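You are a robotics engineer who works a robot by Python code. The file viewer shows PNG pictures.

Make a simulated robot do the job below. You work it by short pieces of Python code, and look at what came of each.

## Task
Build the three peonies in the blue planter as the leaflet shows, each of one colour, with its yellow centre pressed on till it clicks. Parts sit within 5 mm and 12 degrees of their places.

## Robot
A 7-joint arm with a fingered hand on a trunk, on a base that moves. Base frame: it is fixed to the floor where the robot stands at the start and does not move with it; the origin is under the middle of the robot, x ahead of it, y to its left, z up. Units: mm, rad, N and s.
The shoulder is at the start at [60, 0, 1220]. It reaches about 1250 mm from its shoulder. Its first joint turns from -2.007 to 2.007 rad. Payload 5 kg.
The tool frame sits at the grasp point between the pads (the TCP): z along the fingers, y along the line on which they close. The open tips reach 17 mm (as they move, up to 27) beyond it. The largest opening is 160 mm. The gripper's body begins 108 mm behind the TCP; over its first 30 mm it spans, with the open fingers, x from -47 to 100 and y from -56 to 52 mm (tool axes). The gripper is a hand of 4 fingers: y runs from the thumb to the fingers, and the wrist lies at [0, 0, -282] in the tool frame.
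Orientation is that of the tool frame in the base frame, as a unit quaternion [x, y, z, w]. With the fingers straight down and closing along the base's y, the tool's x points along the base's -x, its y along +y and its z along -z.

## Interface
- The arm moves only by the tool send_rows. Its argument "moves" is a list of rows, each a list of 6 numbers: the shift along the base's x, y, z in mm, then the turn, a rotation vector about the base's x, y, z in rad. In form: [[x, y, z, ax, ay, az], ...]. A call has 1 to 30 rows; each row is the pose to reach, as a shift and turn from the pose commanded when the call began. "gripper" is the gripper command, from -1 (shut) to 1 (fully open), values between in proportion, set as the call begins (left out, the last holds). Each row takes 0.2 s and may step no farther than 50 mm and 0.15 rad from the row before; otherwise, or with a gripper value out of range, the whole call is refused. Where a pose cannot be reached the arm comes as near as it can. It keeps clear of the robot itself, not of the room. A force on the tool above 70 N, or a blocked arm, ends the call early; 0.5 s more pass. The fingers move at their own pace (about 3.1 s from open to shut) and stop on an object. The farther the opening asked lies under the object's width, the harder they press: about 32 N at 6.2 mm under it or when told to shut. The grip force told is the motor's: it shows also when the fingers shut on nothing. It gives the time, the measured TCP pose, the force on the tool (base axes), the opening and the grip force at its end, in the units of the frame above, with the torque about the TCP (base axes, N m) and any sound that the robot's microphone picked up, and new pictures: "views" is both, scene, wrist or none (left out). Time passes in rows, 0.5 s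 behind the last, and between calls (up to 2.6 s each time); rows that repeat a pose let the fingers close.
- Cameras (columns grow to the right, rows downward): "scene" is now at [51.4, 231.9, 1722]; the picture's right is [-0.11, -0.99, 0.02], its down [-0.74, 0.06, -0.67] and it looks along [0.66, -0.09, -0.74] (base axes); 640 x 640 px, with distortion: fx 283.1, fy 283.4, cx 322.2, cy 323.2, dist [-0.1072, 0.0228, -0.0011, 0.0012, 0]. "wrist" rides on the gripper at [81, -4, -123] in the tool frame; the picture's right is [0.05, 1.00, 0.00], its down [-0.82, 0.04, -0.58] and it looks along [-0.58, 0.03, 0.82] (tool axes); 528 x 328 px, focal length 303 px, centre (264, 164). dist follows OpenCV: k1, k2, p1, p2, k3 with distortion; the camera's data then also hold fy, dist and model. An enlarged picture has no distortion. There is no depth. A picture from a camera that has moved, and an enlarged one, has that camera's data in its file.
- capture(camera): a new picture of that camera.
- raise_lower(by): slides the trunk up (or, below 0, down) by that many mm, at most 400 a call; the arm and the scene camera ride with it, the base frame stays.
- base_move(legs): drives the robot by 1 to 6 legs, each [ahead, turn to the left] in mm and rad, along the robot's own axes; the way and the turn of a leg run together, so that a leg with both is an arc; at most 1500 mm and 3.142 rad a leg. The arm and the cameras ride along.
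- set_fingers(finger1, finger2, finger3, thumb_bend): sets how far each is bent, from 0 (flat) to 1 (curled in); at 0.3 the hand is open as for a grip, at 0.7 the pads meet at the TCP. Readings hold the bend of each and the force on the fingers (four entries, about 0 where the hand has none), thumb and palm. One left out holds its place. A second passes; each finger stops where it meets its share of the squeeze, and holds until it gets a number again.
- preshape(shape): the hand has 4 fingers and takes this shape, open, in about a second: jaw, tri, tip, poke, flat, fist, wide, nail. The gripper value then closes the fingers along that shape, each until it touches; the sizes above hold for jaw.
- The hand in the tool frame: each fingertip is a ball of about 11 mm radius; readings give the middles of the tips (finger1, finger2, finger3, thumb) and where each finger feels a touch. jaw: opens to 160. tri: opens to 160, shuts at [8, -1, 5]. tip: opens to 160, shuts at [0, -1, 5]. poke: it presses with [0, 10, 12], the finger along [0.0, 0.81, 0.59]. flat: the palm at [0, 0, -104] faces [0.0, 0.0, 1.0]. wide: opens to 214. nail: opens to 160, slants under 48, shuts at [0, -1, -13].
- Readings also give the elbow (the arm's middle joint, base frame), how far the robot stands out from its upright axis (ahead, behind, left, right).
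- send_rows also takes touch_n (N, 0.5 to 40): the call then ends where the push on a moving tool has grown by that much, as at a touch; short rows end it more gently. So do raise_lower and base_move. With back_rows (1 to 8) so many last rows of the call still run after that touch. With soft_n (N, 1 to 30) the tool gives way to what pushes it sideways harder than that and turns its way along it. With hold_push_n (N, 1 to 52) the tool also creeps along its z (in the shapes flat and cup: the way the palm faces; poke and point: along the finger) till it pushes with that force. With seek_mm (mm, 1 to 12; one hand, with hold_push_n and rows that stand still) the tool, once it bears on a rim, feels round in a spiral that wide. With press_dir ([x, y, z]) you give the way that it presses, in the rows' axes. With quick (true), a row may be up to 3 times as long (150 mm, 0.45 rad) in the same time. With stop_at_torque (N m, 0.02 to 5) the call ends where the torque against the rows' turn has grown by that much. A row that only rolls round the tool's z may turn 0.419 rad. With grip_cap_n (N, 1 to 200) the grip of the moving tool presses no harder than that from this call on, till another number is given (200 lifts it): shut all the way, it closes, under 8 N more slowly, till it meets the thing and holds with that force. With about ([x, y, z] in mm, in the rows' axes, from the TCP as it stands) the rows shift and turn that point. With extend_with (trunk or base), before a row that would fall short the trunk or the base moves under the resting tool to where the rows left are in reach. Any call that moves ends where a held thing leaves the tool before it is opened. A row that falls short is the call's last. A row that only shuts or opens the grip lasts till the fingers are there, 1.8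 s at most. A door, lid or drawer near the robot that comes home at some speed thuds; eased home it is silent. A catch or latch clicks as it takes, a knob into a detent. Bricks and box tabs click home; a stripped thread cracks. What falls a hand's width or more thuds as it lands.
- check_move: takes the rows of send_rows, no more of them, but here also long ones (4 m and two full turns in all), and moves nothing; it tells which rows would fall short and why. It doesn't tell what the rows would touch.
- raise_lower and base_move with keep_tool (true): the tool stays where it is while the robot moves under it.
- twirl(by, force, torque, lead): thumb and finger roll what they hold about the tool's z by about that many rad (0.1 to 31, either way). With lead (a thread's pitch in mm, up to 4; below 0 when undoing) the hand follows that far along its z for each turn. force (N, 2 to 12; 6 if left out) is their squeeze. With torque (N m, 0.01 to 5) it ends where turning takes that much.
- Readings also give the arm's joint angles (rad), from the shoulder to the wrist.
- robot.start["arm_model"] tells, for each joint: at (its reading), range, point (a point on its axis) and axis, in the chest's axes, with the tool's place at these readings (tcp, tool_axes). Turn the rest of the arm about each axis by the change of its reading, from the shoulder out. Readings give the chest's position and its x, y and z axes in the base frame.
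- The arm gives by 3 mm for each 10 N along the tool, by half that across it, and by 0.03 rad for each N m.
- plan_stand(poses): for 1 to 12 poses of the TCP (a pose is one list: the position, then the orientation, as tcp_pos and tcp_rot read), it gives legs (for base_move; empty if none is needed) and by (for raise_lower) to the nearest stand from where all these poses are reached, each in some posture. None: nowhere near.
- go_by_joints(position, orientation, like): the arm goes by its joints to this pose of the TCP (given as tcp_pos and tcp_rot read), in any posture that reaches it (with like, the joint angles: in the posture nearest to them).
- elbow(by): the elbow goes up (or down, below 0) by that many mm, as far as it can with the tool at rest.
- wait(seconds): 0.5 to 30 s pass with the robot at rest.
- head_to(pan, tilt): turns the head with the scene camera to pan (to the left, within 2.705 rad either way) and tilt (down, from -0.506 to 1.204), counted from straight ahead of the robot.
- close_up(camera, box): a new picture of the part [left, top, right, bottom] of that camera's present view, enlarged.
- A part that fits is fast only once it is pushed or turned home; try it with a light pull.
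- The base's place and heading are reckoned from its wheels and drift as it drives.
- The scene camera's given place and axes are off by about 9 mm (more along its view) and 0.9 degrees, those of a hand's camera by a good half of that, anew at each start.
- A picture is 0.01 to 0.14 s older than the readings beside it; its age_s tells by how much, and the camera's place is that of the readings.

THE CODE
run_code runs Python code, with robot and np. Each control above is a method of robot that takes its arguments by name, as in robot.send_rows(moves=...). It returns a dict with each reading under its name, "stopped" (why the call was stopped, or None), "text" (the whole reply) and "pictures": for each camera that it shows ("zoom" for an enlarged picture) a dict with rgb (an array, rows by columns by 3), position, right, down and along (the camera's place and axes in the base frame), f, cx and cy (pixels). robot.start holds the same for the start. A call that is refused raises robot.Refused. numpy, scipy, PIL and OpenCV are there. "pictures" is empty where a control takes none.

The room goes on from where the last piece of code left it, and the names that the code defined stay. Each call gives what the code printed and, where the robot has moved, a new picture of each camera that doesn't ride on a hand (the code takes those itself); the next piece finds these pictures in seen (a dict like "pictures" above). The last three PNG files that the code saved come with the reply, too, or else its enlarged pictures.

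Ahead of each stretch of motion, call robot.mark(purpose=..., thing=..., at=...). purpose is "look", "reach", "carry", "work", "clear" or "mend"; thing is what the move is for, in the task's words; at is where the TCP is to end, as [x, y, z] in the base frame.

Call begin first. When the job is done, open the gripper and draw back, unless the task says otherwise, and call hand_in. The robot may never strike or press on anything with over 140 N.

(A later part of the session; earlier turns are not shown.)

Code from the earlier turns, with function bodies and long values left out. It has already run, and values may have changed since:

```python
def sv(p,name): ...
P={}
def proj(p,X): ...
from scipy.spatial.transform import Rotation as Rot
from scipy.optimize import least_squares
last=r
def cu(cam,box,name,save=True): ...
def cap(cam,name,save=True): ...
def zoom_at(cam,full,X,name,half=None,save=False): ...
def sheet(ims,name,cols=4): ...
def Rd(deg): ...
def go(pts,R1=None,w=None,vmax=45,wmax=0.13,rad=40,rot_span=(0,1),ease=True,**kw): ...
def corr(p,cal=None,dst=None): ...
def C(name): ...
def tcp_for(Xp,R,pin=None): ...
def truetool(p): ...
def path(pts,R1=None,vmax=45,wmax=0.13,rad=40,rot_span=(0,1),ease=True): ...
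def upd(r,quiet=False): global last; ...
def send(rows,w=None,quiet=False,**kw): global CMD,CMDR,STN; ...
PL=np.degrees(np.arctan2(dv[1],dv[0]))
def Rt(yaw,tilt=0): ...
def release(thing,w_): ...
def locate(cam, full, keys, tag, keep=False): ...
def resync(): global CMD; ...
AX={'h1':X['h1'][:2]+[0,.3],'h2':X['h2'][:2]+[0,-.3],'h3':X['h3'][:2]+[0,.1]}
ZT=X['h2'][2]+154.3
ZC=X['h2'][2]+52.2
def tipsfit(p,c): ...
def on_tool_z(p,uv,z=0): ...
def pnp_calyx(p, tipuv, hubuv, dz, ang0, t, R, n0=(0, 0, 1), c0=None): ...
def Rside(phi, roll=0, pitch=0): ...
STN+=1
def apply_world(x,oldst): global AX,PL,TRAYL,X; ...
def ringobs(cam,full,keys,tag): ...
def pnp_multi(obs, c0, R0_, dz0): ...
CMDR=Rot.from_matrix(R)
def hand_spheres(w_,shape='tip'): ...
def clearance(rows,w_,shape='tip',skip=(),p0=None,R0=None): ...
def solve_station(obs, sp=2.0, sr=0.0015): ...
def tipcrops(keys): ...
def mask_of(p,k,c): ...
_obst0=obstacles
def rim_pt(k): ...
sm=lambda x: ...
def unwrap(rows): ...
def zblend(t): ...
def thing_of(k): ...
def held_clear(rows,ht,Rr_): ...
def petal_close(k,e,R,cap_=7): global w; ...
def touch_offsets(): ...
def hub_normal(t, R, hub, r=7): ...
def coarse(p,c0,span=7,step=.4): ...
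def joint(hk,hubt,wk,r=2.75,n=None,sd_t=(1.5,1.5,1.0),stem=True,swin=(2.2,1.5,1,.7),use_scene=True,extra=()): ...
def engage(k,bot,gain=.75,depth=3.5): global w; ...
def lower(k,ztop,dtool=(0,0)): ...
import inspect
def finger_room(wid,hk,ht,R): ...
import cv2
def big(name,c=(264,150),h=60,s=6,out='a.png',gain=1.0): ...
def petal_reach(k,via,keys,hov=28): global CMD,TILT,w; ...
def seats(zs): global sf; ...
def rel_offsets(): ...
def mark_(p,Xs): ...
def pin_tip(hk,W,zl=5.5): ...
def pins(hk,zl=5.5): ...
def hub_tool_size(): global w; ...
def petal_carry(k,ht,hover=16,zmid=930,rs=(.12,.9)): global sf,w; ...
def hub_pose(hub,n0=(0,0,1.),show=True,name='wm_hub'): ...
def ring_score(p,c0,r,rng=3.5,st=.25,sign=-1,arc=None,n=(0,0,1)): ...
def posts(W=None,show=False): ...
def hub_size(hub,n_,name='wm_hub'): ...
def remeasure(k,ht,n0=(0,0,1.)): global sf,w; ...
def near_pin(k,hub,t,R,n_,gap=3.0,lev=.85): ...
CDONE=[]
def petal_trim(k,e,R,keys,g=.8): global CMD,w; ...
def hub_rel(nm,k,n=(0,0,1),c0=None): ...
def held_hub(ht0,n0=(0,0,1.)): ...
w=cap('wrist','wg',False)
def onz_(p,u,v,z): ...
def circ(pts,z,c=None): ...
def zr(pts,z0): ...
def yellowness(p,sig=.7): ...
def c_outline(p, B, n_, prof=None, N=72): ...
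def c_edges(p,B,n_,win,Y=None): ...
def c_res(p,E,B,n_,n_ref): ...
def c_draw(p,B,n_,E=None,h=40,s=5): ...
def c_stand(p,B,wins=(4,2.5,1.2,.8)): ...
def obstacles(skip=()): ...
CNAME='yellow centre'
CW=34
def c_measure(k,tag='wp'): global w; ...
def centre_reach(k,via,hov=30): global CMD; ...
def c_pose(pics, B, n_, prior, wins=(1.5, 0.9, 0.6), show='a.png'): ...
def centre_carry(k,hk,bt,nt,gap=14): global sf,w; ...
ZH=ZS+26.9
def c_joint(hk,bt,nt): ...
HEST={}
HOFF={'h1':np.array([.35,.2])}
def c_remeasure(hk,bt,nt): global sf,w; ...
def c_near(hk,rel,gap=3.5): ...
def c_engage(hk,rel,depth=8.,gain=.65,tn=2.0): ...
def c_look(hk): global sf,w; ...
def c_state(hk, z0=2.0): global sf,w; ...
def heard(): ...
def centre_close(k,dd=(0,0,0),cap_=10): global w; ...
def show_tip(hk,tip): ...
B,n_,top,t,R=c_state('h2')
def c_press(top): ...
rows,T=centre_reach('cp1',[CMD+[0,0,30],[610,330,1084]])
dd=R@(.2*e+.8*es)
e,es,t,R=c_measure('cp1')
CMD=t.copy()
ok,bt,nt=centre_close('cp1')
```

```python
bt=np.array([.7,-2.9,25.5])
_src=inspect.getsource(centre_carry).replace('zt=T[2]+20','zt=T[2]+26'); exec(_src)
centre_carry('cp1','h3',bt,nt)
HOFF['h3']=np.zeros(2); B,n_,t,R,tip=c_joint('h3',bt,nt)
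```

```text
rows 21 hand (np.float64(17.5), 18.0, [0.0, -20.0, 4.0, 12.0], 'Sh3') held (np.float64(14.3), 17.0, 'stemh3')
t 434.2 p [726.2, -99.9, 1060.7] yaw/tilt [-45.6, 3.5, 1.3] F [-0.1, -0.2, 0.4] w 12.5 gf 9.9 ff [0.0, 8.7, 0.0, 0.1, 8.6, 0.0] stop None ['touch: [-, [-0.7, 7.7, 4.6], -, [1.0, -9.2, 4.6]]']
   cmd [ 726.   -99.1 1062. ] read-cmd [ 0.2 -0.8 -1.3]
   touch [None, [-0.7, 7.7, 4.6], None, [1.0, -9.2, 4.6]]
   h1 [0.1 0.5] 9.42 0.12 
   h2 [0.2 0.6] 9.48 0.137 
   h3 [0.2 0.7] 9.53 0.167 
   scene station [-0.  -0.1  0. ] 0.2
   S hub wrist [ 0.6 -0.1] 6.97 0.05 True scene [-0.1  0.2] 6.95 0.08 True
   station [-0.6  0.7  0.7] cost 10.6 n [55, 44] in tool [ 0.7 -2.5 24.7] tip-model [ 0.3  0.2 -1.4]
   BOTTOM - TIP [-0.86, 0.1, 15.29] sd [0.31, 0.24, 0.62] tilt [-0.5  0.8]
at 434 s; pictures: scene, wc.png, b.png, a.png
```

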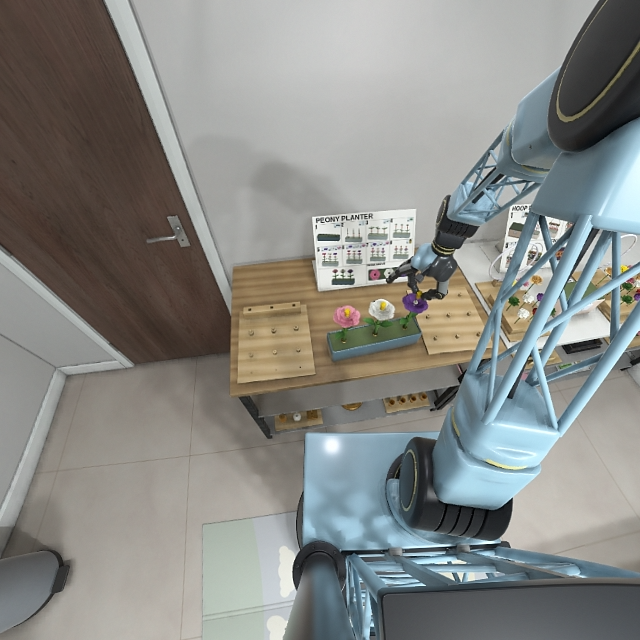

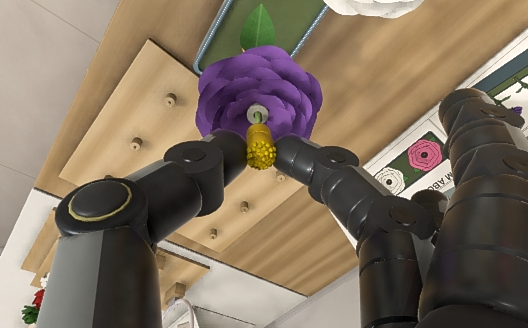

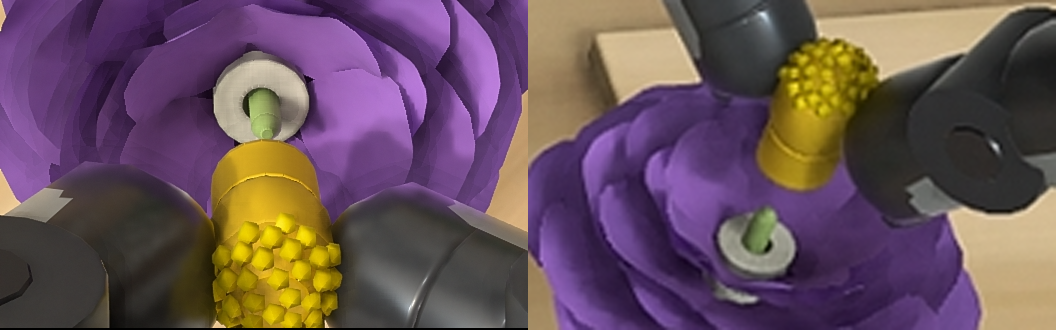

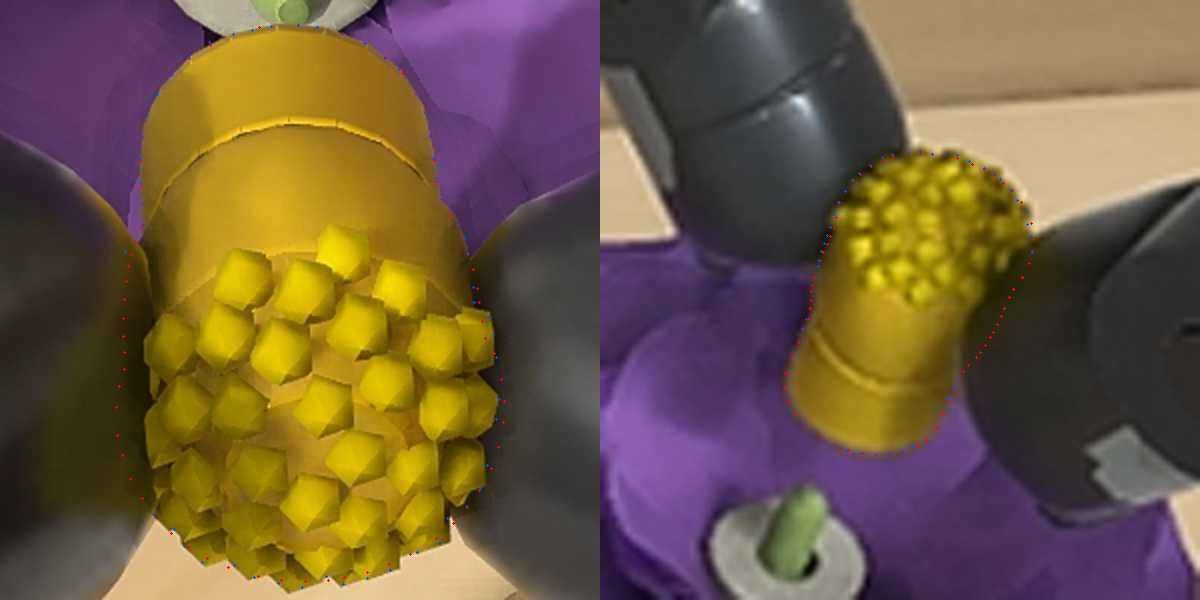

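```python
HEST.pop('h3'); HOFF['h3']=np.array([.3,.15]); B,n_,t,R,tip=c_joint('h3',bt,nt)
bt=R.T@(B-t); nt=R.T@n_
B,n_,t,R,tip=c_near('h3',B-tip,gap=3.5)
```

```text
S hub wrist [ 0.6 -0.1] 6.97 0.04 True scene [-0.1  0.2] 6.95 0.08 True
   station [-0.6  0.7  0.7] cost 10.7 n [55, 43] in tool [ 0.7 -2.5 24.7] tip-model [ 0.5  0.4 -1.2]
   BOTTOM - TIP [-1.14, -0.07, 15.25] sd [0.31, 0.24, 0.62] tilt [-0.5  0.8]
t 435.0 p [727.5, -99.3, 1050.9] yaw/tilt [-45.5, 3.6, 1.2] F [0.0, 0.1, -0.7] w 12.5 gf 9.9 ff [0.1, 8.8, 0.1, 0.0, 8.6, 0.1] stop None ['touch: [-, [0.5, 6.4, 6.3], -, [1.4, -9.2, 4.3]]']
   cmd [ 727.2  -99.  1050.2] read-cmd [ 0.3 -0.3  0.7]
   h1 [-0.1  0.6] 9.42 0.114 
   h2 [0.  0.7] 9.47 0.159 
   h3 [-0.1  0.6] 9.49 0.156 
   scene station [ 0.  -0.1  0. ] 0.1
   S hub wrist [0.4 0.3] 6.93 0.07 True scene [0.  0.3] 6.94 0.08 True
   station [-0.4  0.5  0.7] cost 8.4 n [52, 43] in tool [ 0.9 -2.5 24.3] tip-model [ 0.6  0.5 -1.3]
   BOTTOM - TIP [-0.33, -0.46, 4.51] sd [0.32, 0.24, 0.61] tilt [-0.6  1.2]
at 435 s; pictures: scene, b.png, a.png
```

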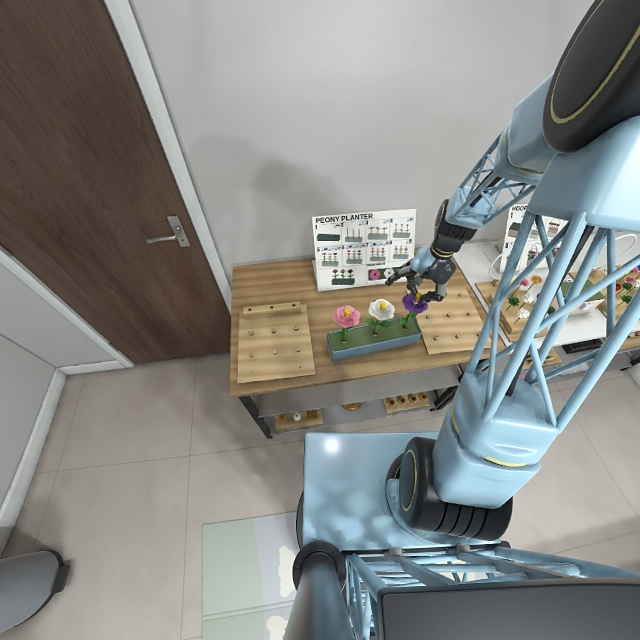

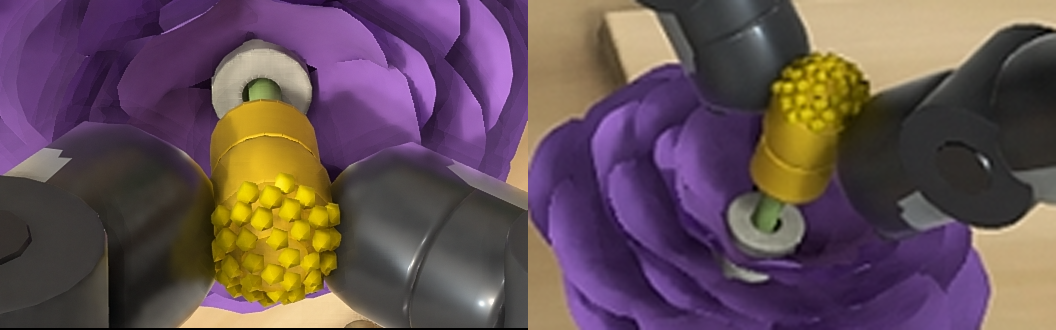

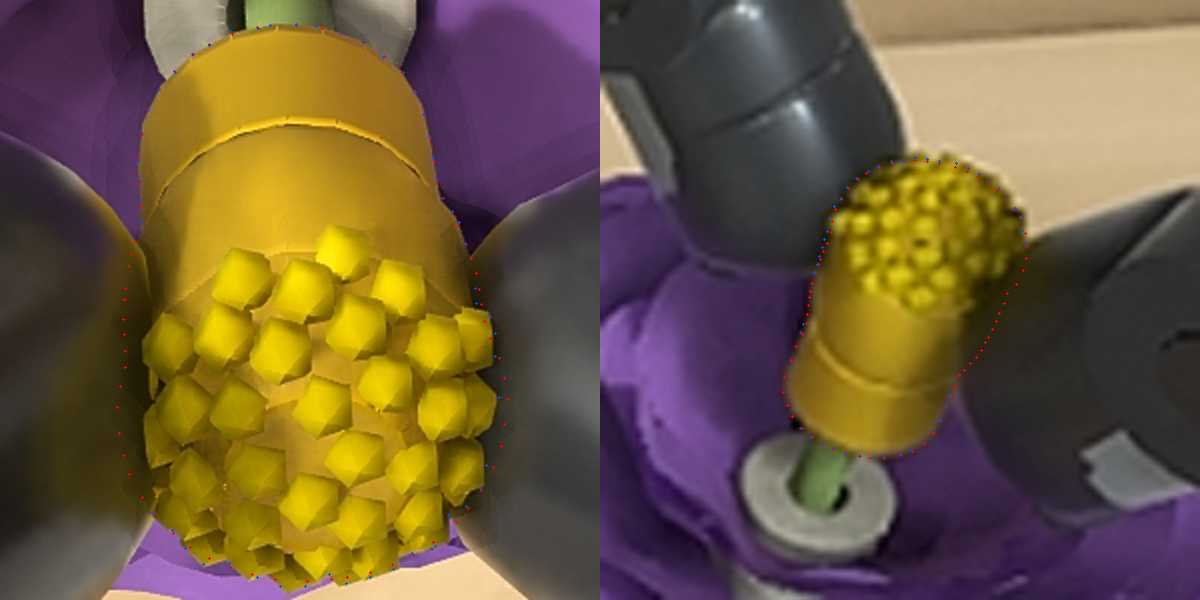

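```python
c_engage('h3',B-tip,depth=3.3,tn=1.2,gain=.8)
Hs=dict(HEST); B,n_,t,R,tip=c_remeasure('h3',bt,nt); HEST.update(Hs)
```

```text
t 436.5 p [727.4, -98.0, 1042.5] yaw/tilt [-45.5, 3.6, 1.2] F [-0.2, -0.6, -0.2] w 12.5 gf 9.6 ff [0.1, 8.9, 0.0, 0.1, 8.7, 0.1] stop None ['touch: [-, [-0.3, 6.9, 4.7], -, [0.7, -8.9, 3.7]]']
   cmd [ 727.4  -98.7 1042.4] read-cmd [-0.   0.7  0.1]
   went -8.4 cmd -7.8 [None, [-0.3, 6.9, 4.7], None, [0.7, -8.9, 3.7]] None
   h1 [0.  0.5] 9.44 0.125 
   h2 [0.1 0.6] 9.49 0.172 
   h3 [0.  0.6] 9.42 0.134 
   scene station [-0.  -0.1  0. ] 0.1
   S hub wrist [-0.1  2. ] 6.95 0.08 True scene [-1.7  0.5] 6.74 0.25 False
   station [-0.  -1.   0.3] cost 7.0 n [43, 42] in tool [ 0.7 -2.7 24.8] tip-model [ 0.5  0.7 -1.6]
   BOTTOM - TIP [0.87, 0.29, -4.39] sd [0.37, 0.31, 0.77] tilt [0.6 1.3]
at 437 s; pictures: scene, b.png, a.png
```

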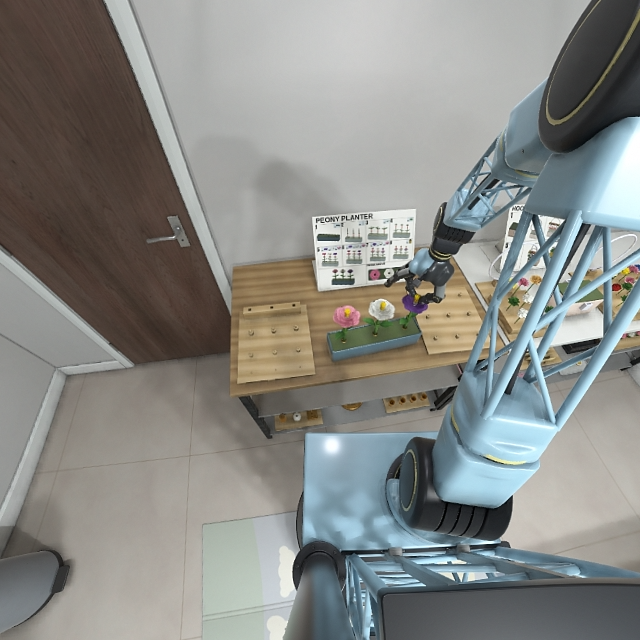

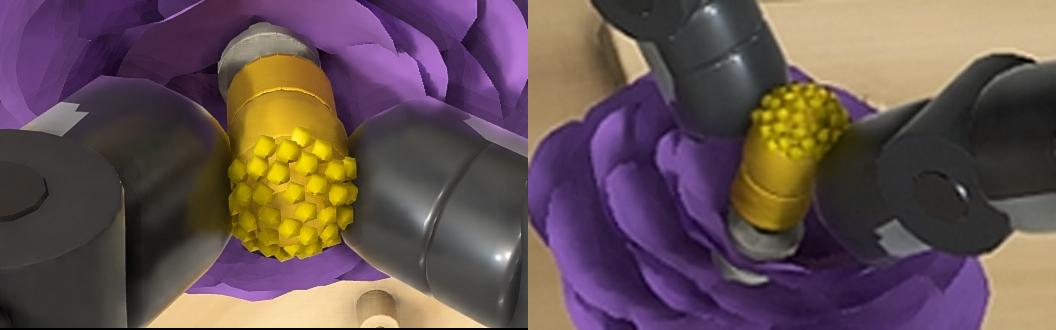

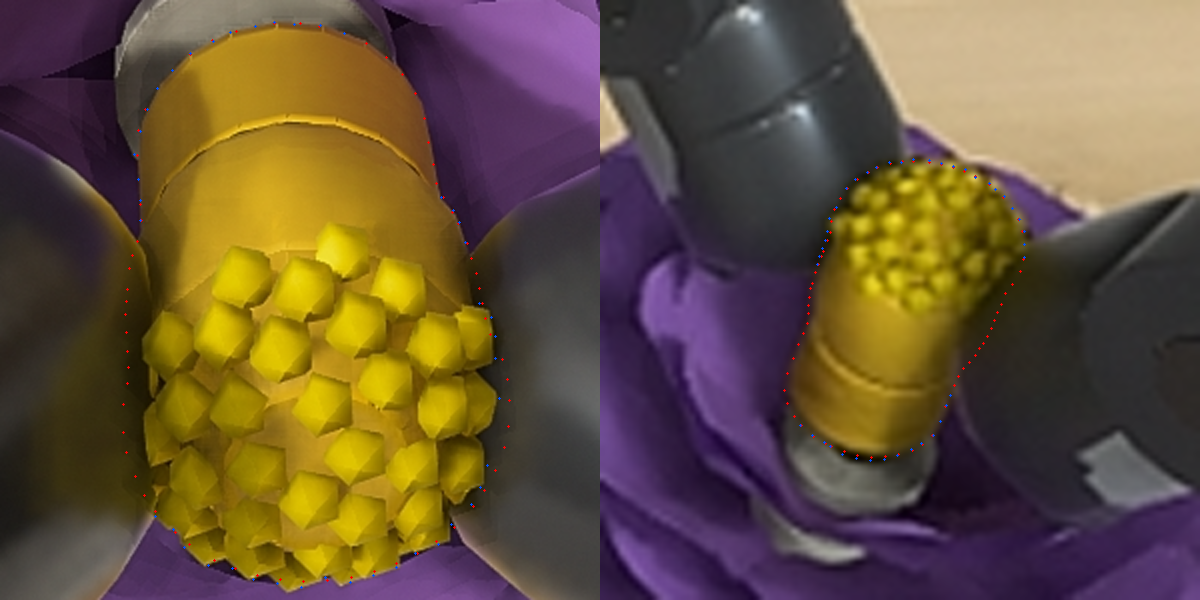

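```python
robot.mark(purpose='clear',thing=CNAME,at=CMD.tolist())
send([[0]*6],w=26); print(last['fingertips'],last.get('touch'),heard())
dd=np.r_[CMDR.apply([0,-.8,0])[:2],18.5]; robot.mark(purpose='clear',thing=CNAME,at=(CMD+dd).tolist())
send([[0,0,3,0,0,0],[*(dd[:2]*.5),11,0,0,0],[*dd,0,0,0]]); print(last['fingertips'],last.get('touch'),heard())
B,n_,top,t,R=c_state('h3')
```

```text
t 438.0 p [727.4, -97.9, 1042.7] yaw/tilt [-45.5, 3.6, 1.2] F [-0.5, 0.4, 0.2] w 28.3 gf 0.1 ff [0.0, 0.0, 0.0, 0.0, 0.2, 0.1] stop None ['mean force: [0.0, -0.19, 0.53]']
   cmd [ 727.4  -98.7 1042.4] read-cmd [-0.   0.8  0.3]
[[29.8, 122.0, -11.7], [0.1, 23.4, 5.5], [-30.1, 122.9, -13.0], [0.8, -26.7, 3.7]] None []
t 439.2 p [726.6, -97.0, 1061.8] yaw/tilt [-45.5, 3.6, 1.2] F [0.5, -0.1, -0.8] w 27.3 gf 0.1 ff [0.0, 0.1, 0.0, 0.1, 0.0, 0.0] stop None []
   cmd [ 726.9  -99.2 1060.9] read-cmd [-0.3  2.2  0.9]
[[30.3, 125.5, -15.3], [0.1, 23.4, 5.5], [-30.5, 125.8, -15.2], [-0.3, -26.0, 4.5]] None []
   h1 [0.  0.4] 9.41 0.144 
   h2 [-0.   0.6] 9.47 0.175 
   h3 [0.  0.6] 9.44 0.155 
   scene station [-0.  -0.1  0. ] 0.1
   bottom [ 725.6  -99.8 1013.8] tilt [1.2 0.1] sd [0.14, 0.11, 0.28] [1.2, 0.7] n [68] cost 7.6
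   bottom [ 726.1  -99.9 1013.9] tilt [ 0.5 -0. ] sd [0.08, 0.09, 0.19] [0.4, 0.4] n [64] cost 8.1
   ABOVE HUB 1.8 top in tool [-0.4 -3.1 22.9] tool [ 726.8  -97.9 1060.9] [726.6, -97.0, 1061.8]
at 439 s; pictures: scene, b.png, a.png
```

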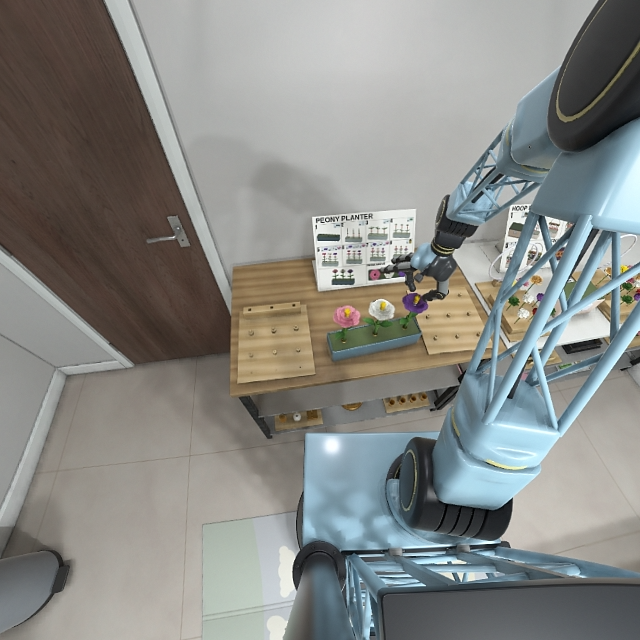

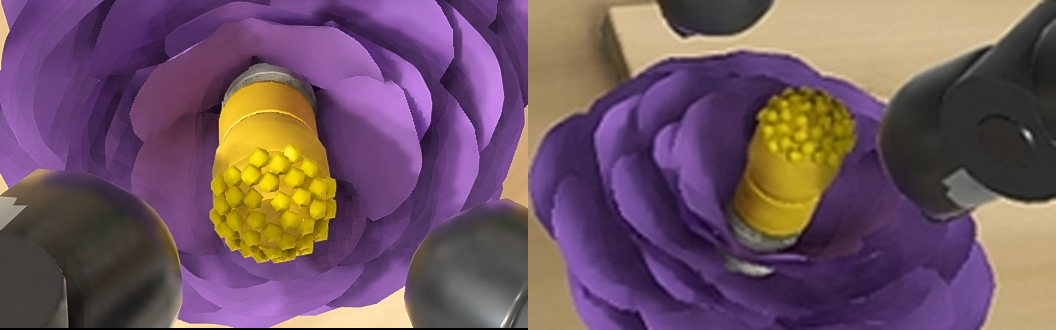

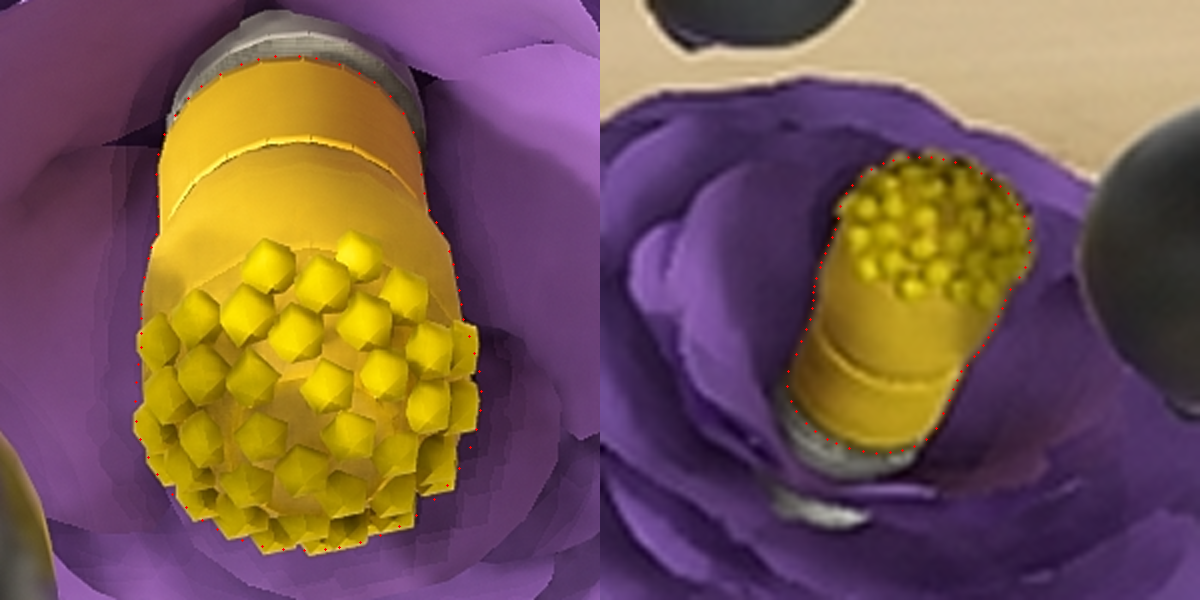

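```python
c_press(top)
c_look('h3'); zoom_at('wrist',corr(w),np.r_[AX['h3'],ZH+3],'wez',save=False); big('wez',(264,130),95,3,'a.png',1.2)
```

```text
t 440.3 p [726.7, -99.6, 1062.1] yaw/tilt [-45.5, 3.6, 1.2] F [0.6, -0.1, 0.3] w 6.7 gf 0.0 ff [0.0, 0.0, 0.1, 0.1, 0.1, 0.0] stop None ['mean force: [-0.21, -0.06, -0.08]']
   cmd [ 726.4 -100.7 1060.9] read-cmd [0.3 1.1 1.2]
[[30.3, 125.5, -15.3], [0.0, 14.0, 6.4], [-30.5, 125.8, -15.2], [-0.3, -15.0, 4.6]] None []
t 443.1 p [727.4, -100.7, 1053.7] yaw/tilt [-45.5, 3.7, 1.2] F [-0.3, 0.6, 4.7] w 0.0 gf 4.9 ff [0.1, 0.0, 0.1, 0.0, 5.0, 0.0] stop stopped in row 11: the force on the tool changed by as much as was asked; the commanded pose now lies on the row's line, as far along as the tool got ['touch: [-, -, -, [-0.3, -2.1, 10.1]]', 'heard: snap', "stopped in row 11: the force on the tool changed by as much as was asked; the commanded pose now lies on the row's line, as far along as the tool got"]
   cmd [ 726.4 -100.7 1053.7] read-cmd [1. 0. 0.]
went -8.4 [[29.8, 111.8, -5.0], [-0.6, 8.5, 6.0], [-30.6, 112.3, -4.5], [0.2, -9.3, 4.1]] [None, None, None, [-0.3, -2.1, 10.1]] ['heard: snap']
   h1 [0.  0.6] 9.43 0.149 
   h2 [0.1 0.7] 9.44 0.181 
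   h3 [0.1 0.6] 9.47 0.181 
   scene station [ 0.  -0.1 -0. ] 0.2
at 443 s; pictures: scene, b.png, a.png
```

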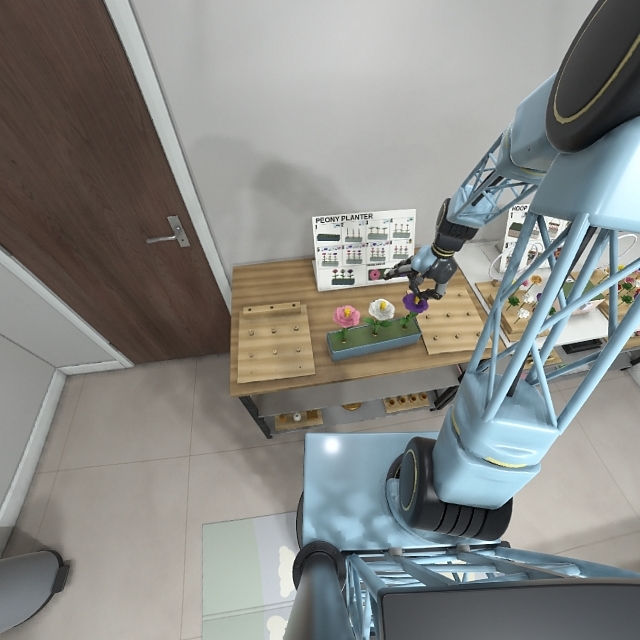

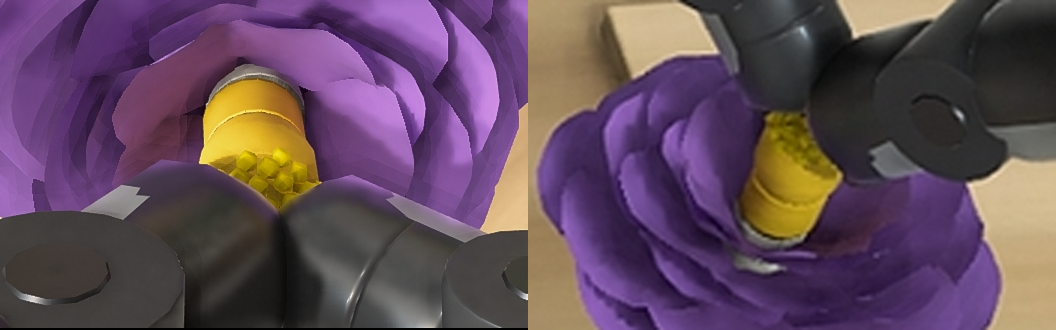

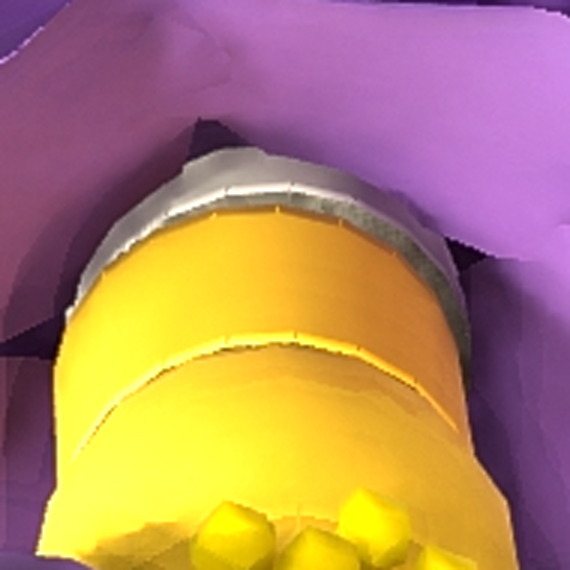

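```python
CDONE.append('h3'); resync()
T=np.array([655,-235,1190.]); rows=path([CMD+[0,0,55],T],Rt(-45,0),rad=[35],rot_span=(.2,.9),vmax=40)
print(len(rows),clearance(rows[2:]-rows[2],120,'tip',p0=CMD+rows[2,:3]))
robot.mark(purpose='clear',thing='peonies',at=T.tolist())
send(rows,w=160); print(heard())
sf=cap('scene','sfull',False); locate('scene',sf,['h1','h2','h3'],'sm')
cu('scene',[322,272,432,382],'final'); cu('scene',[310,195,420,305],'leaflet');
```

```text
9 (np.float64(76.6), 1.0, [0.0, 70.0, 6.0, 11.0], 'Ch3')
t 445.4 p [654.3, -233.4, 1189.3] yaw/tilt [-45.2, 0.2, -0.1] F [1.1, -0.3, -0.1] w 159.6 gf 0.1 ff [0.0, 0.1, 0.0, 0.0, 0.0, 0.0] stop None []
   cmd [ 655. -235. 1190.] read-cmd [-0.7  1.6 -0.7]
[]
   h1 [0.  0.7] 9.4 0.165 
   h2 [0.1 0.8] 9.47 0.156 
   h3 [0.3 0.7] 9.49 0.158 
   scene station [-0.  -0.1  0. ] 0.2
at 445 s; pictures: scene, final.png, leaflet.png
```

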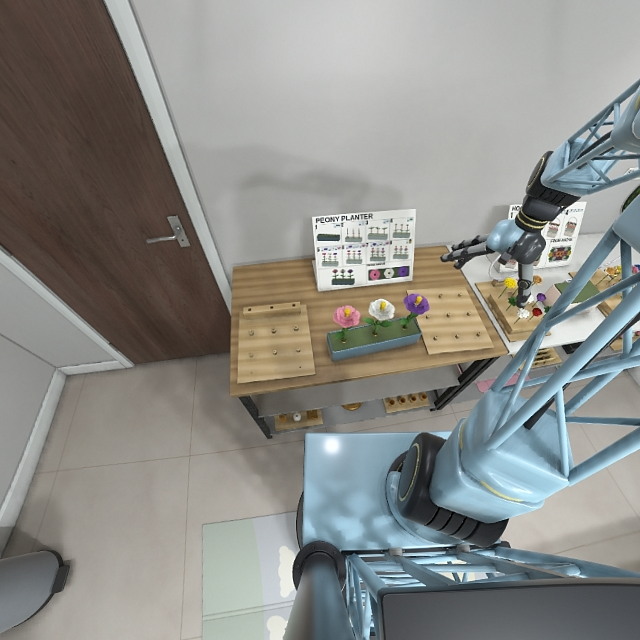

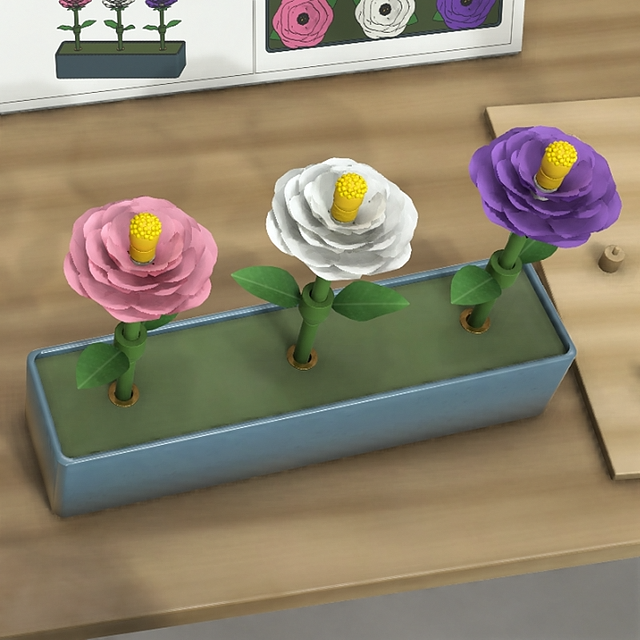

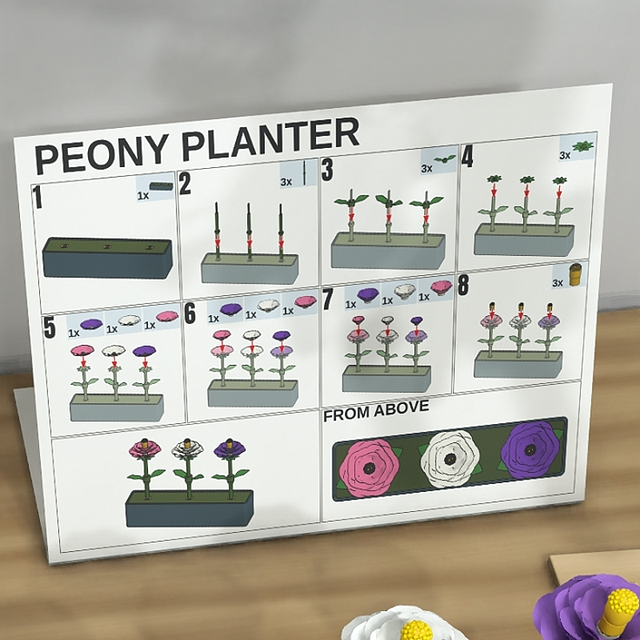

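```python
p=C('final'); up=np.array([0,0,1.])
# leaf tips
a=np.array([232,274.]); b=np.array([410.5,305])
s=least_squares(lambda z:((onz_(p,*a,z[0])+onz_(p,*b,z[0]))/2)[:2]-AX['h2'],[ZC+15]); zl=s.x[0]; print('leaf tip z',round(zl-ZC,1),s.fun.round(1))
for hk,uv in (('h1',(78,388.5)),('h2',a),('h2',b),('h3',(451.5,304))):
    q=onz_(p,*uv,zl)[:2]-AX[hk]; an=(np.degrees(np.arctan2(q[1],q[0]))-PL+90)%180-90; print(hk,'r',np.linalg.norm(q).round(1),'angle to planter axis',round(an,1))
for hk in AX:
    s_=corr(zoom_at('scene',corr(sf),np.r_[AX[hk],ZT],'q')); H=np.r_[AX[hk],ZH]
    B,E=c_stand(s_,H); print(hk,'offset if seated',(B-H)[:2].round(1))
w=cap('wrist','wfinal',False)
cu('scene',[362,258,418,290],'above');
```

```text
leaf tip z 19.6 [0.4 1.1]
h1 r 51.5 angle to planter axis 38.0
h2 r 53.0 angle to planter axis -25.8
h2 r 50.8 angle to planter axis -25.5
h3 r 52.6 angle to planter axis 30.6
   centre [ 671.7  123.7 1012.3] grow 0.01 n 62 res foot/side/top [np.float64(0.05), np.float64(-0.07), np.float64(0.1)]
h1 offset if seated [1.1 0.2]
   centre [ 699.2   12.3 1012.3] grow -0.04 n 71 res foot/side/top [np.float64(-0.01), np.float64(-0.08), np.float64(0.03)]
h2 offset if seated [1.3 1.1]
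   centre [ 722.7 -104.6 1012.3] grow 0.11 n 57 res foot/side/top [np.float64(0.13), np.float64(0.09), np.float64(0.13)]
h3 offset if seated [-2.5 -4.5]
at 445 s; pictures: above.png
```

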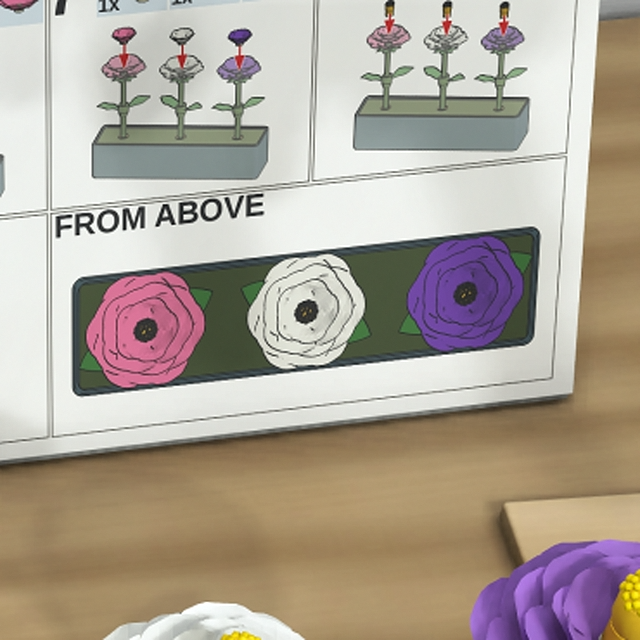

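```python
sf=cap('scene','sfull',False); locate('scene',sf,['h1','h2','h3'],'sm'); ims=[]
for hk in AX:
    s_=corr(zoom_at('scene',corr(sf),np.r_[AX[hk],950],'f_'+hk)); B,E=c_stand(s_,np.r_[AX[hk],ZH]); print(hk,(B[:2]-AX[hk]).round(1))
    u,v=np.round(proj(s_,np.r_[AX[hk],945])).astype(int); I=cv2.resize(s_['rgb'][v-150:v+110,u-100:u+100],None,fx=2.5,fy=2.5,interpolation=cv2.INTER_CUBIC)
    f=lambda X_:tuple(int(round((q-o+.5)*2.5)) for q,o in zip(proj(s_,X_),(u-100,v-150)))
    for z in np.arange(868,1040,6): cv2.circle(I,f(np.r_[AX[hk],z]),1,(255,0,0),-1)
    an=np.radians(PL+{'h1':25,'h2':-25,'h3':25}[hk])
    for sg in (-1,1): cv2.circle(I,f(np.r_[AX[hk]+sg*52*np.array([np.cos(an),np.sin(an)]),ZC+19.6]),3,(255,0,255),-1)
    ims.append(I)
sheet(ims,'a.png',3)
print([ (k,P[k]['cam'],P[k]['st']) for k in P if 'lf' in k or 'leaf' in k][:40], STN)
```

```text
h1 [-0. -0.] 9.43 0.141 
   h2 [-0.1  0. ] 9.45 0.122 
   h3 [-0.  -0.1] 9.51 0.132 
   scene station [ 0. -0. -0.] 0.1
   centre [ 671.7  123.7 1012.3] grow 0.01 n 62 res foot/side/top [np.float64(0.04), np.float64(-0.06), np.float64(0.11)]
h1 [1.1 0.3]
   centre [ 699.2   12.3 1012.3] grow -0.04 n 72 res foot/side/top [np.float64(0.02), np.float64(-0.09), np.float64(0.01)]
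h2 [1.4 1.1]
   centre [ 722.7 -104.6 1012.3] grow 0.09 n 58 res foot/side/top [np.float64(0.12), np.float64(0.07), np.float64(0.14)]
h3 [-2.5 -4.5]
[('s1_lf1', 'scene', 1), ('s1_lf2', 'scene', 1), ('s1_lf3', 'scene', 1), ('w1_leaflet', 'wrist', 1), ('w2_lf3', 'wrist', 2), ('w3_lf3', 'wrist', 3), ('s5_lf3', 'scene', 5), ('w8_lf2', 'wrist', 10), ('s8_lf1', 'scene', 10), ('s8_lf2', 'scene', 10), ('s8_lf3', 'scene', 10), ('w11_lf1', 'wrist', 15), ('w14_lf3', 'wrist', 20), ('w14_lf2', 'wrist', 20), ('w19_lf2', 'wrist', 26), ('w19_lf1', 'wrist', 26), ('w23_lf1', 'wrist', 32), ('lfa', 'wrist', 69), ('lfb', 'wrist', 69), ('leaf8', 'scene', 151), ('leaflet', 'scene', 183)] 183
at 445 s; pictures: a.png
```

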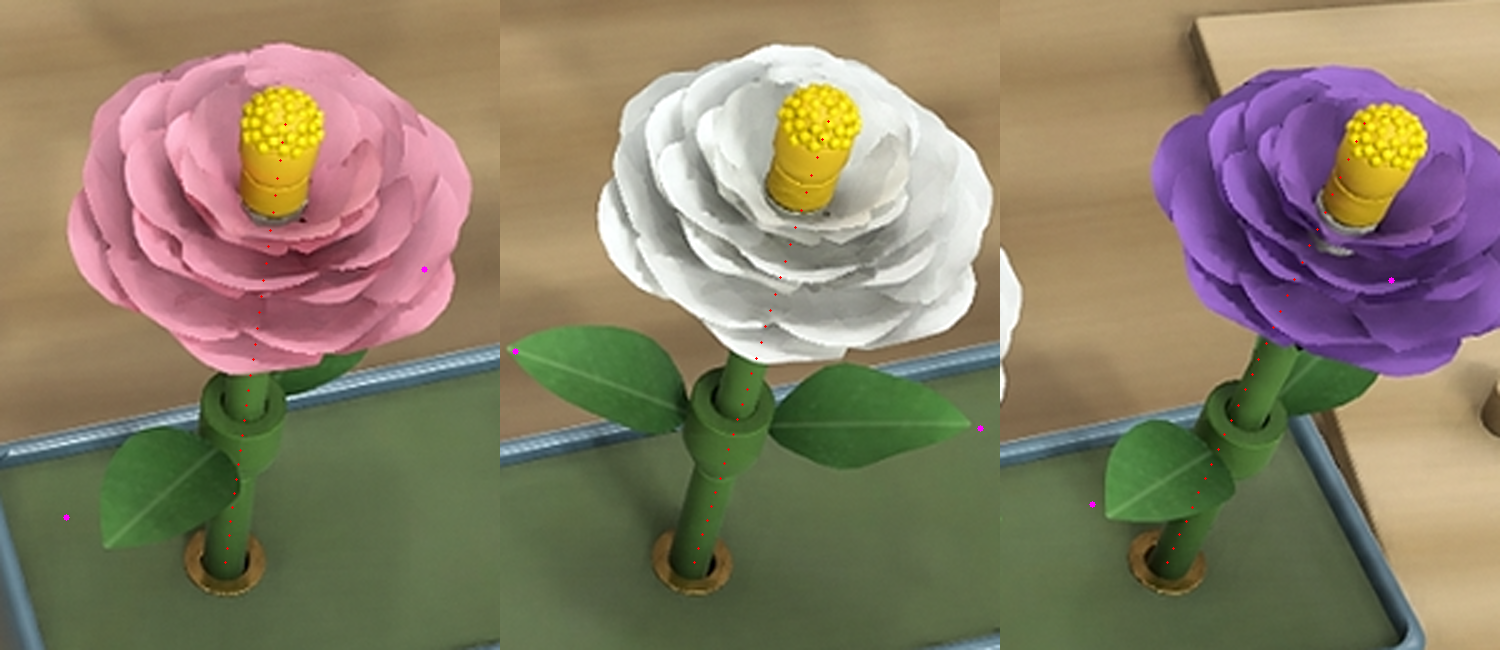

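```python
LEAFANG=[38,-25.6,27]
_s=inspect.getsource(_obst0).replace('(25,-25,25)[i]','LEAFANG[i]').replace('def obstacles','def _obst0'); exec(_s)
resync()
Rg=Rt(-45,1.2); T3=tcp_for(np.r_[AX['h3'],1007.],Rg,np.array([0,-1.2,5.5])); print(T3)
rows3=path([T3+[0,0,70],T3],Rg,rad=[35],vmax=40); print(len(rows3),clearance(rows3,112,'tip'),clearance(rows3,112,'tip',skip=('h3',)))
an=np.radians(PL+38+180); u_=np.array([np.cos(an),np.sin(an),0]); v_=np.array([u_[1],-u_[0],0]); print(u_,v_)
def Rlean(yaw,lean): return Rd(yaw)*Rot.from_euler('y',-np.radians(lean))
for lean in (25,30,35,40,45):
    Rl=Rlean(-45,lean); Tl=tcp_for(np.r_[AX['h1'],ZC+19]+44*u_,Rl,np.array([0,-1.2,5.5]))
    O_,N_=obstacles(); m=[i for i,n in enumerate(N_) if n!='leafh1']; S_=hand_spheres(44,'tip'); best=[]
    for sh in (0,22):
        Pw=Tl+sh*v_+Rl.apply(S_[:,:3]); D=np.linalg.norm(Pw[:,None]-O_[m][None,:,:3],axis=2)-S_[:,3:4]-O_[m][None,:,3]; i,k=np.unravel_index(D.argmin(),D.shape); best.append((round(D[i,k],1),S_[i].tolist(),N_[m[k]]))
    r=robot.check_move(moves=[[*(Tl-CMD),*(Rl*CMDR.inv()).as_rotvec()]])
    print(lean,Rl.apply([0,0,1]).round(2),Tl.round(0),best,r['text'][:160].replace('\n',' | '))
```

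```text
[ 726.   -99.3 1012.5]
10 (np.float64(13.1), 10.0, [0.0, -69.0, 4.0, 12.0], 'bloomh3') (np.float64(30.3), 10.0, [30.0, 105.0, 0.0, 11.0], 'bloomh2')
[-0.8  0.6  0. ] [0.6 0.8 0. ]
25 [ 0.3 -0.3 -0.9] [635. 153. 944.] [(np.float64(28.6), [0.0, -57.0, -57.0, 22.0], 'bloomh1'), (np.float64(19.0), [0.0, -57.0, -57.0, 22.0], 'bloomh1')] every row is in reach | fingertips at the last pose, as now bent (base frame): [[700.0, 265.0, 945.0], [700.0, 214.0, 938.0], [737.0, 225.0, 970.0], [570.0, 86.0,
30 [ 0.3 -0.3 -0.9] [635. 153. 944.] [(np.float64(32.5), [0.0, -57.0, -57.0, 22.0], 'bloomh1'), (np.float64(23.4), [0.0, -57.0, -57.0, 22.0], 'bloomh1')] every row is in reach | fingertips at the last pose, as now bent (base frame): [[699.0, 265.0, 941.0], [700.0, 214.0, 938.0], [735.0, 227.0, 971.0], [569.0, 86.0,
35 [ 0.4 -0.4 -0.8] [635. 154. 944.] [(np.float64(34.4), [0.0, 42.0, -20.0, 15.0], 'bloomh1'), (np.float64(27.9), [0.0, -57.0, -57.0, 22.0], 'bloomh1')] every row is in reach | fingertips at the last pose, as now bent (base frame): [[699.0, 265.0, 938.0], [700.0, 214.0, 938.0], [733.0, 229.0, 973.0], [569.0, 86.0,
40 [ 0.5 -0.5 -0.8] [634. 154. 943.] [(np.float64(36.2), [0.0, 32.0, 6.0, 11.0], 'stemh1'), (np.float64(32.3), [0.0, -44.0, -21.0, 17.0], 'bloomh1')] every row is in reach | fingertips at the last pose, as now bent (base frame): [[699.0, 265.0, 935.0], [700.0, 214.0, 938.0], [731.0, 232.0, 974.0], [569.0, 86.0,
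45 [ 0.5 -0.5 -0.7] [634. 154. 943.] [(np.float64(36.1), [0.0, 32.0, 6.0, 11.0], 'stemh1'), (np.float64(33.8), [0.0, -35.0, 4.0, 12.0], 'stemh1')] every row is in reach | fingertips at the last pose, as now bent (base frame): [[700.0, 265.0, 932.0], [700.0, 214.0, 938.0], [729.0, 234.0, 974.0], [569.0, 86.0,
at 445 s; pictures: scene
```

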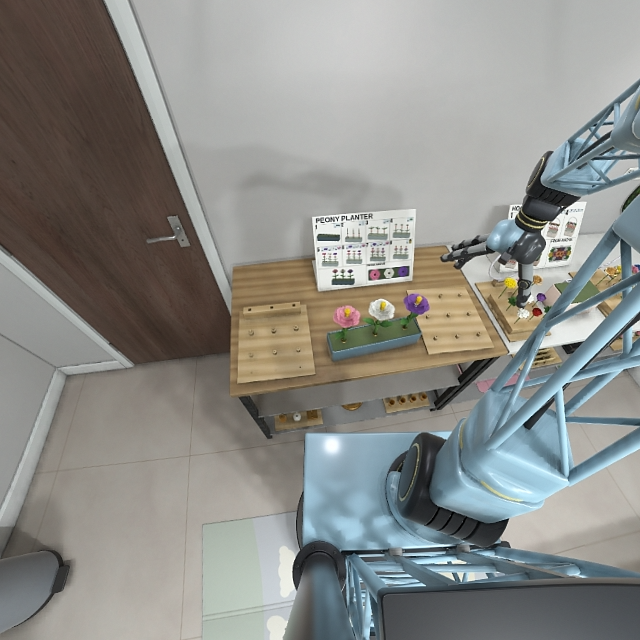

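```python
robot.mark(purpose='mend',thing='purple peony',at=T3.tolist())
send(rows3,w=112); print(last.get('touch'))
w=cap('wrist','wc'); t,R=truetool(w); print(t,last['fingertips'])
sf=cap('scene','sfull',False); locate('scene',sf,['h1','h2','h3'],'sm')
def lean_of(hk):
    s_=corr(zoom_at('scene',corr(sf),np.r_[AX[hk],ZT],'f_'+hk)); B,E=c_stand(s_,np.r_[AX[hk],ZH+.8]); print('   LEAN',hk,(B[:2]-AX[hk]).round(1)); return B
lean_of('h3'); sv(P['f_h3'],'a.png')
```

```text
t 447.8 p [724.5, -98.6, 1013.1] yaw/tilt [-45.4, 0.4, 0.7] F [0.0, 0.6, 0.4] w 112.2 gf 0.1 ff [0.1, 0.1, 0.1, 0.0, 0.0, 0.0] stop None []
   cmd [ 726.   -99.3 1012.5] read-cmd [-1.5  0.7  0.6]
None
[ 723.3  -98.8 1011. ] [[29.8, 125.2, -15.5], [0.4, 66.4, 6.6], [-30.3, 124.1, -14.1], [-0.5, -69.2, 4.0]]
   h1 [-0.   0.6] 9.43 0.142 
   h2 [0.  0.7] 9.51 0.154 
   h3 [0.3 0.7] 9.49 0.195 
   scene station [-0.  -0.1  0. ] 0.2
   centre [ 722.3 -104.5 1013.1] grow 0.21 n 61 res foot/side/top [np.float64(0.22), np.float64(0.18), np.float64(0.23)]
   LEAN h3 [-2.9 -4.4]
at 448 s; pictures: scene, wc.png, a.png
```

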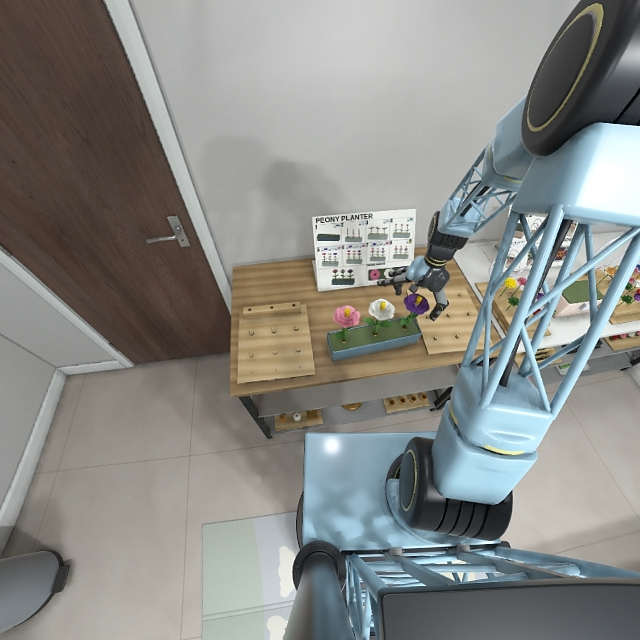

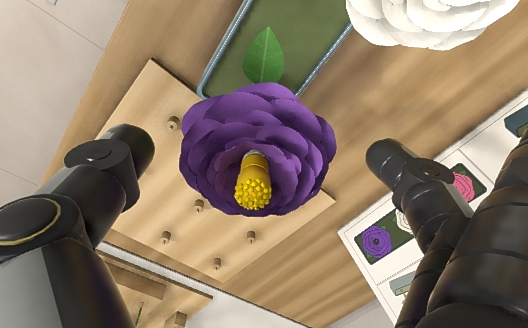

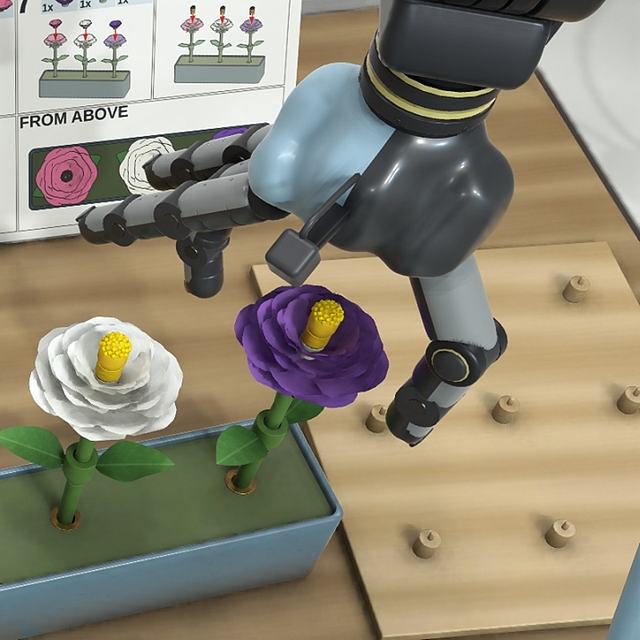

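```python
dd=np.array([1.6,-.2,0]); robot.mark(purpose='mend',thing='purple peony',at=(CMD+dd).tolist())
send([[*dd,0,0,0]]*5,w=84,grip_cap_n=3); print(last['fingertips'],last.get('touch'),heard())
w=cap('wrist','wc'); sf=cap('scene','sfull',False); locate('scene',sf,['h1','h2','h3'],'sm'); lean_of('h3');
```

```text
t 449.3 p [726.6, -100.0, 1012.3] yaw/tilt [-45.3, 0.6, 0.8] F [-0.9, -0.3, 0.2] w 83.7 gf 0.0 ff [0.0, 0.1, 0.1, 0.0, 0.0, 0.0] stop None ['mean force: [-0.19, 0.08, 0.11]']
   cmd [ 727.6  -99.5 1012.5] read-cmd [-1.  -0.5 -0.2]
[[29.5, 121.8, -12.6], [-0.1, 49.1, 6.0], [-29.8, 122.0, -12.5], [0.0, -56.6, 4.3]] None []
   h1 [0.  0.5] 9.39 0.127 
   h2 [0.  0.6] 9.48 0.138 
   h3 [0.1 0.8] 9.55 0.198 
   scene station [-0.  -0.1  0. ] 0.3
   centre [ 722.5 -104.2 1013.1] grow 0.2 n 61 res foot/side/top [np.float64(0.24), np.float64(0.19), np.float64(0.24)]
   LEAN h3 [-2.7 -4.1]
at 449 s; pictures: scene, wc.png
```

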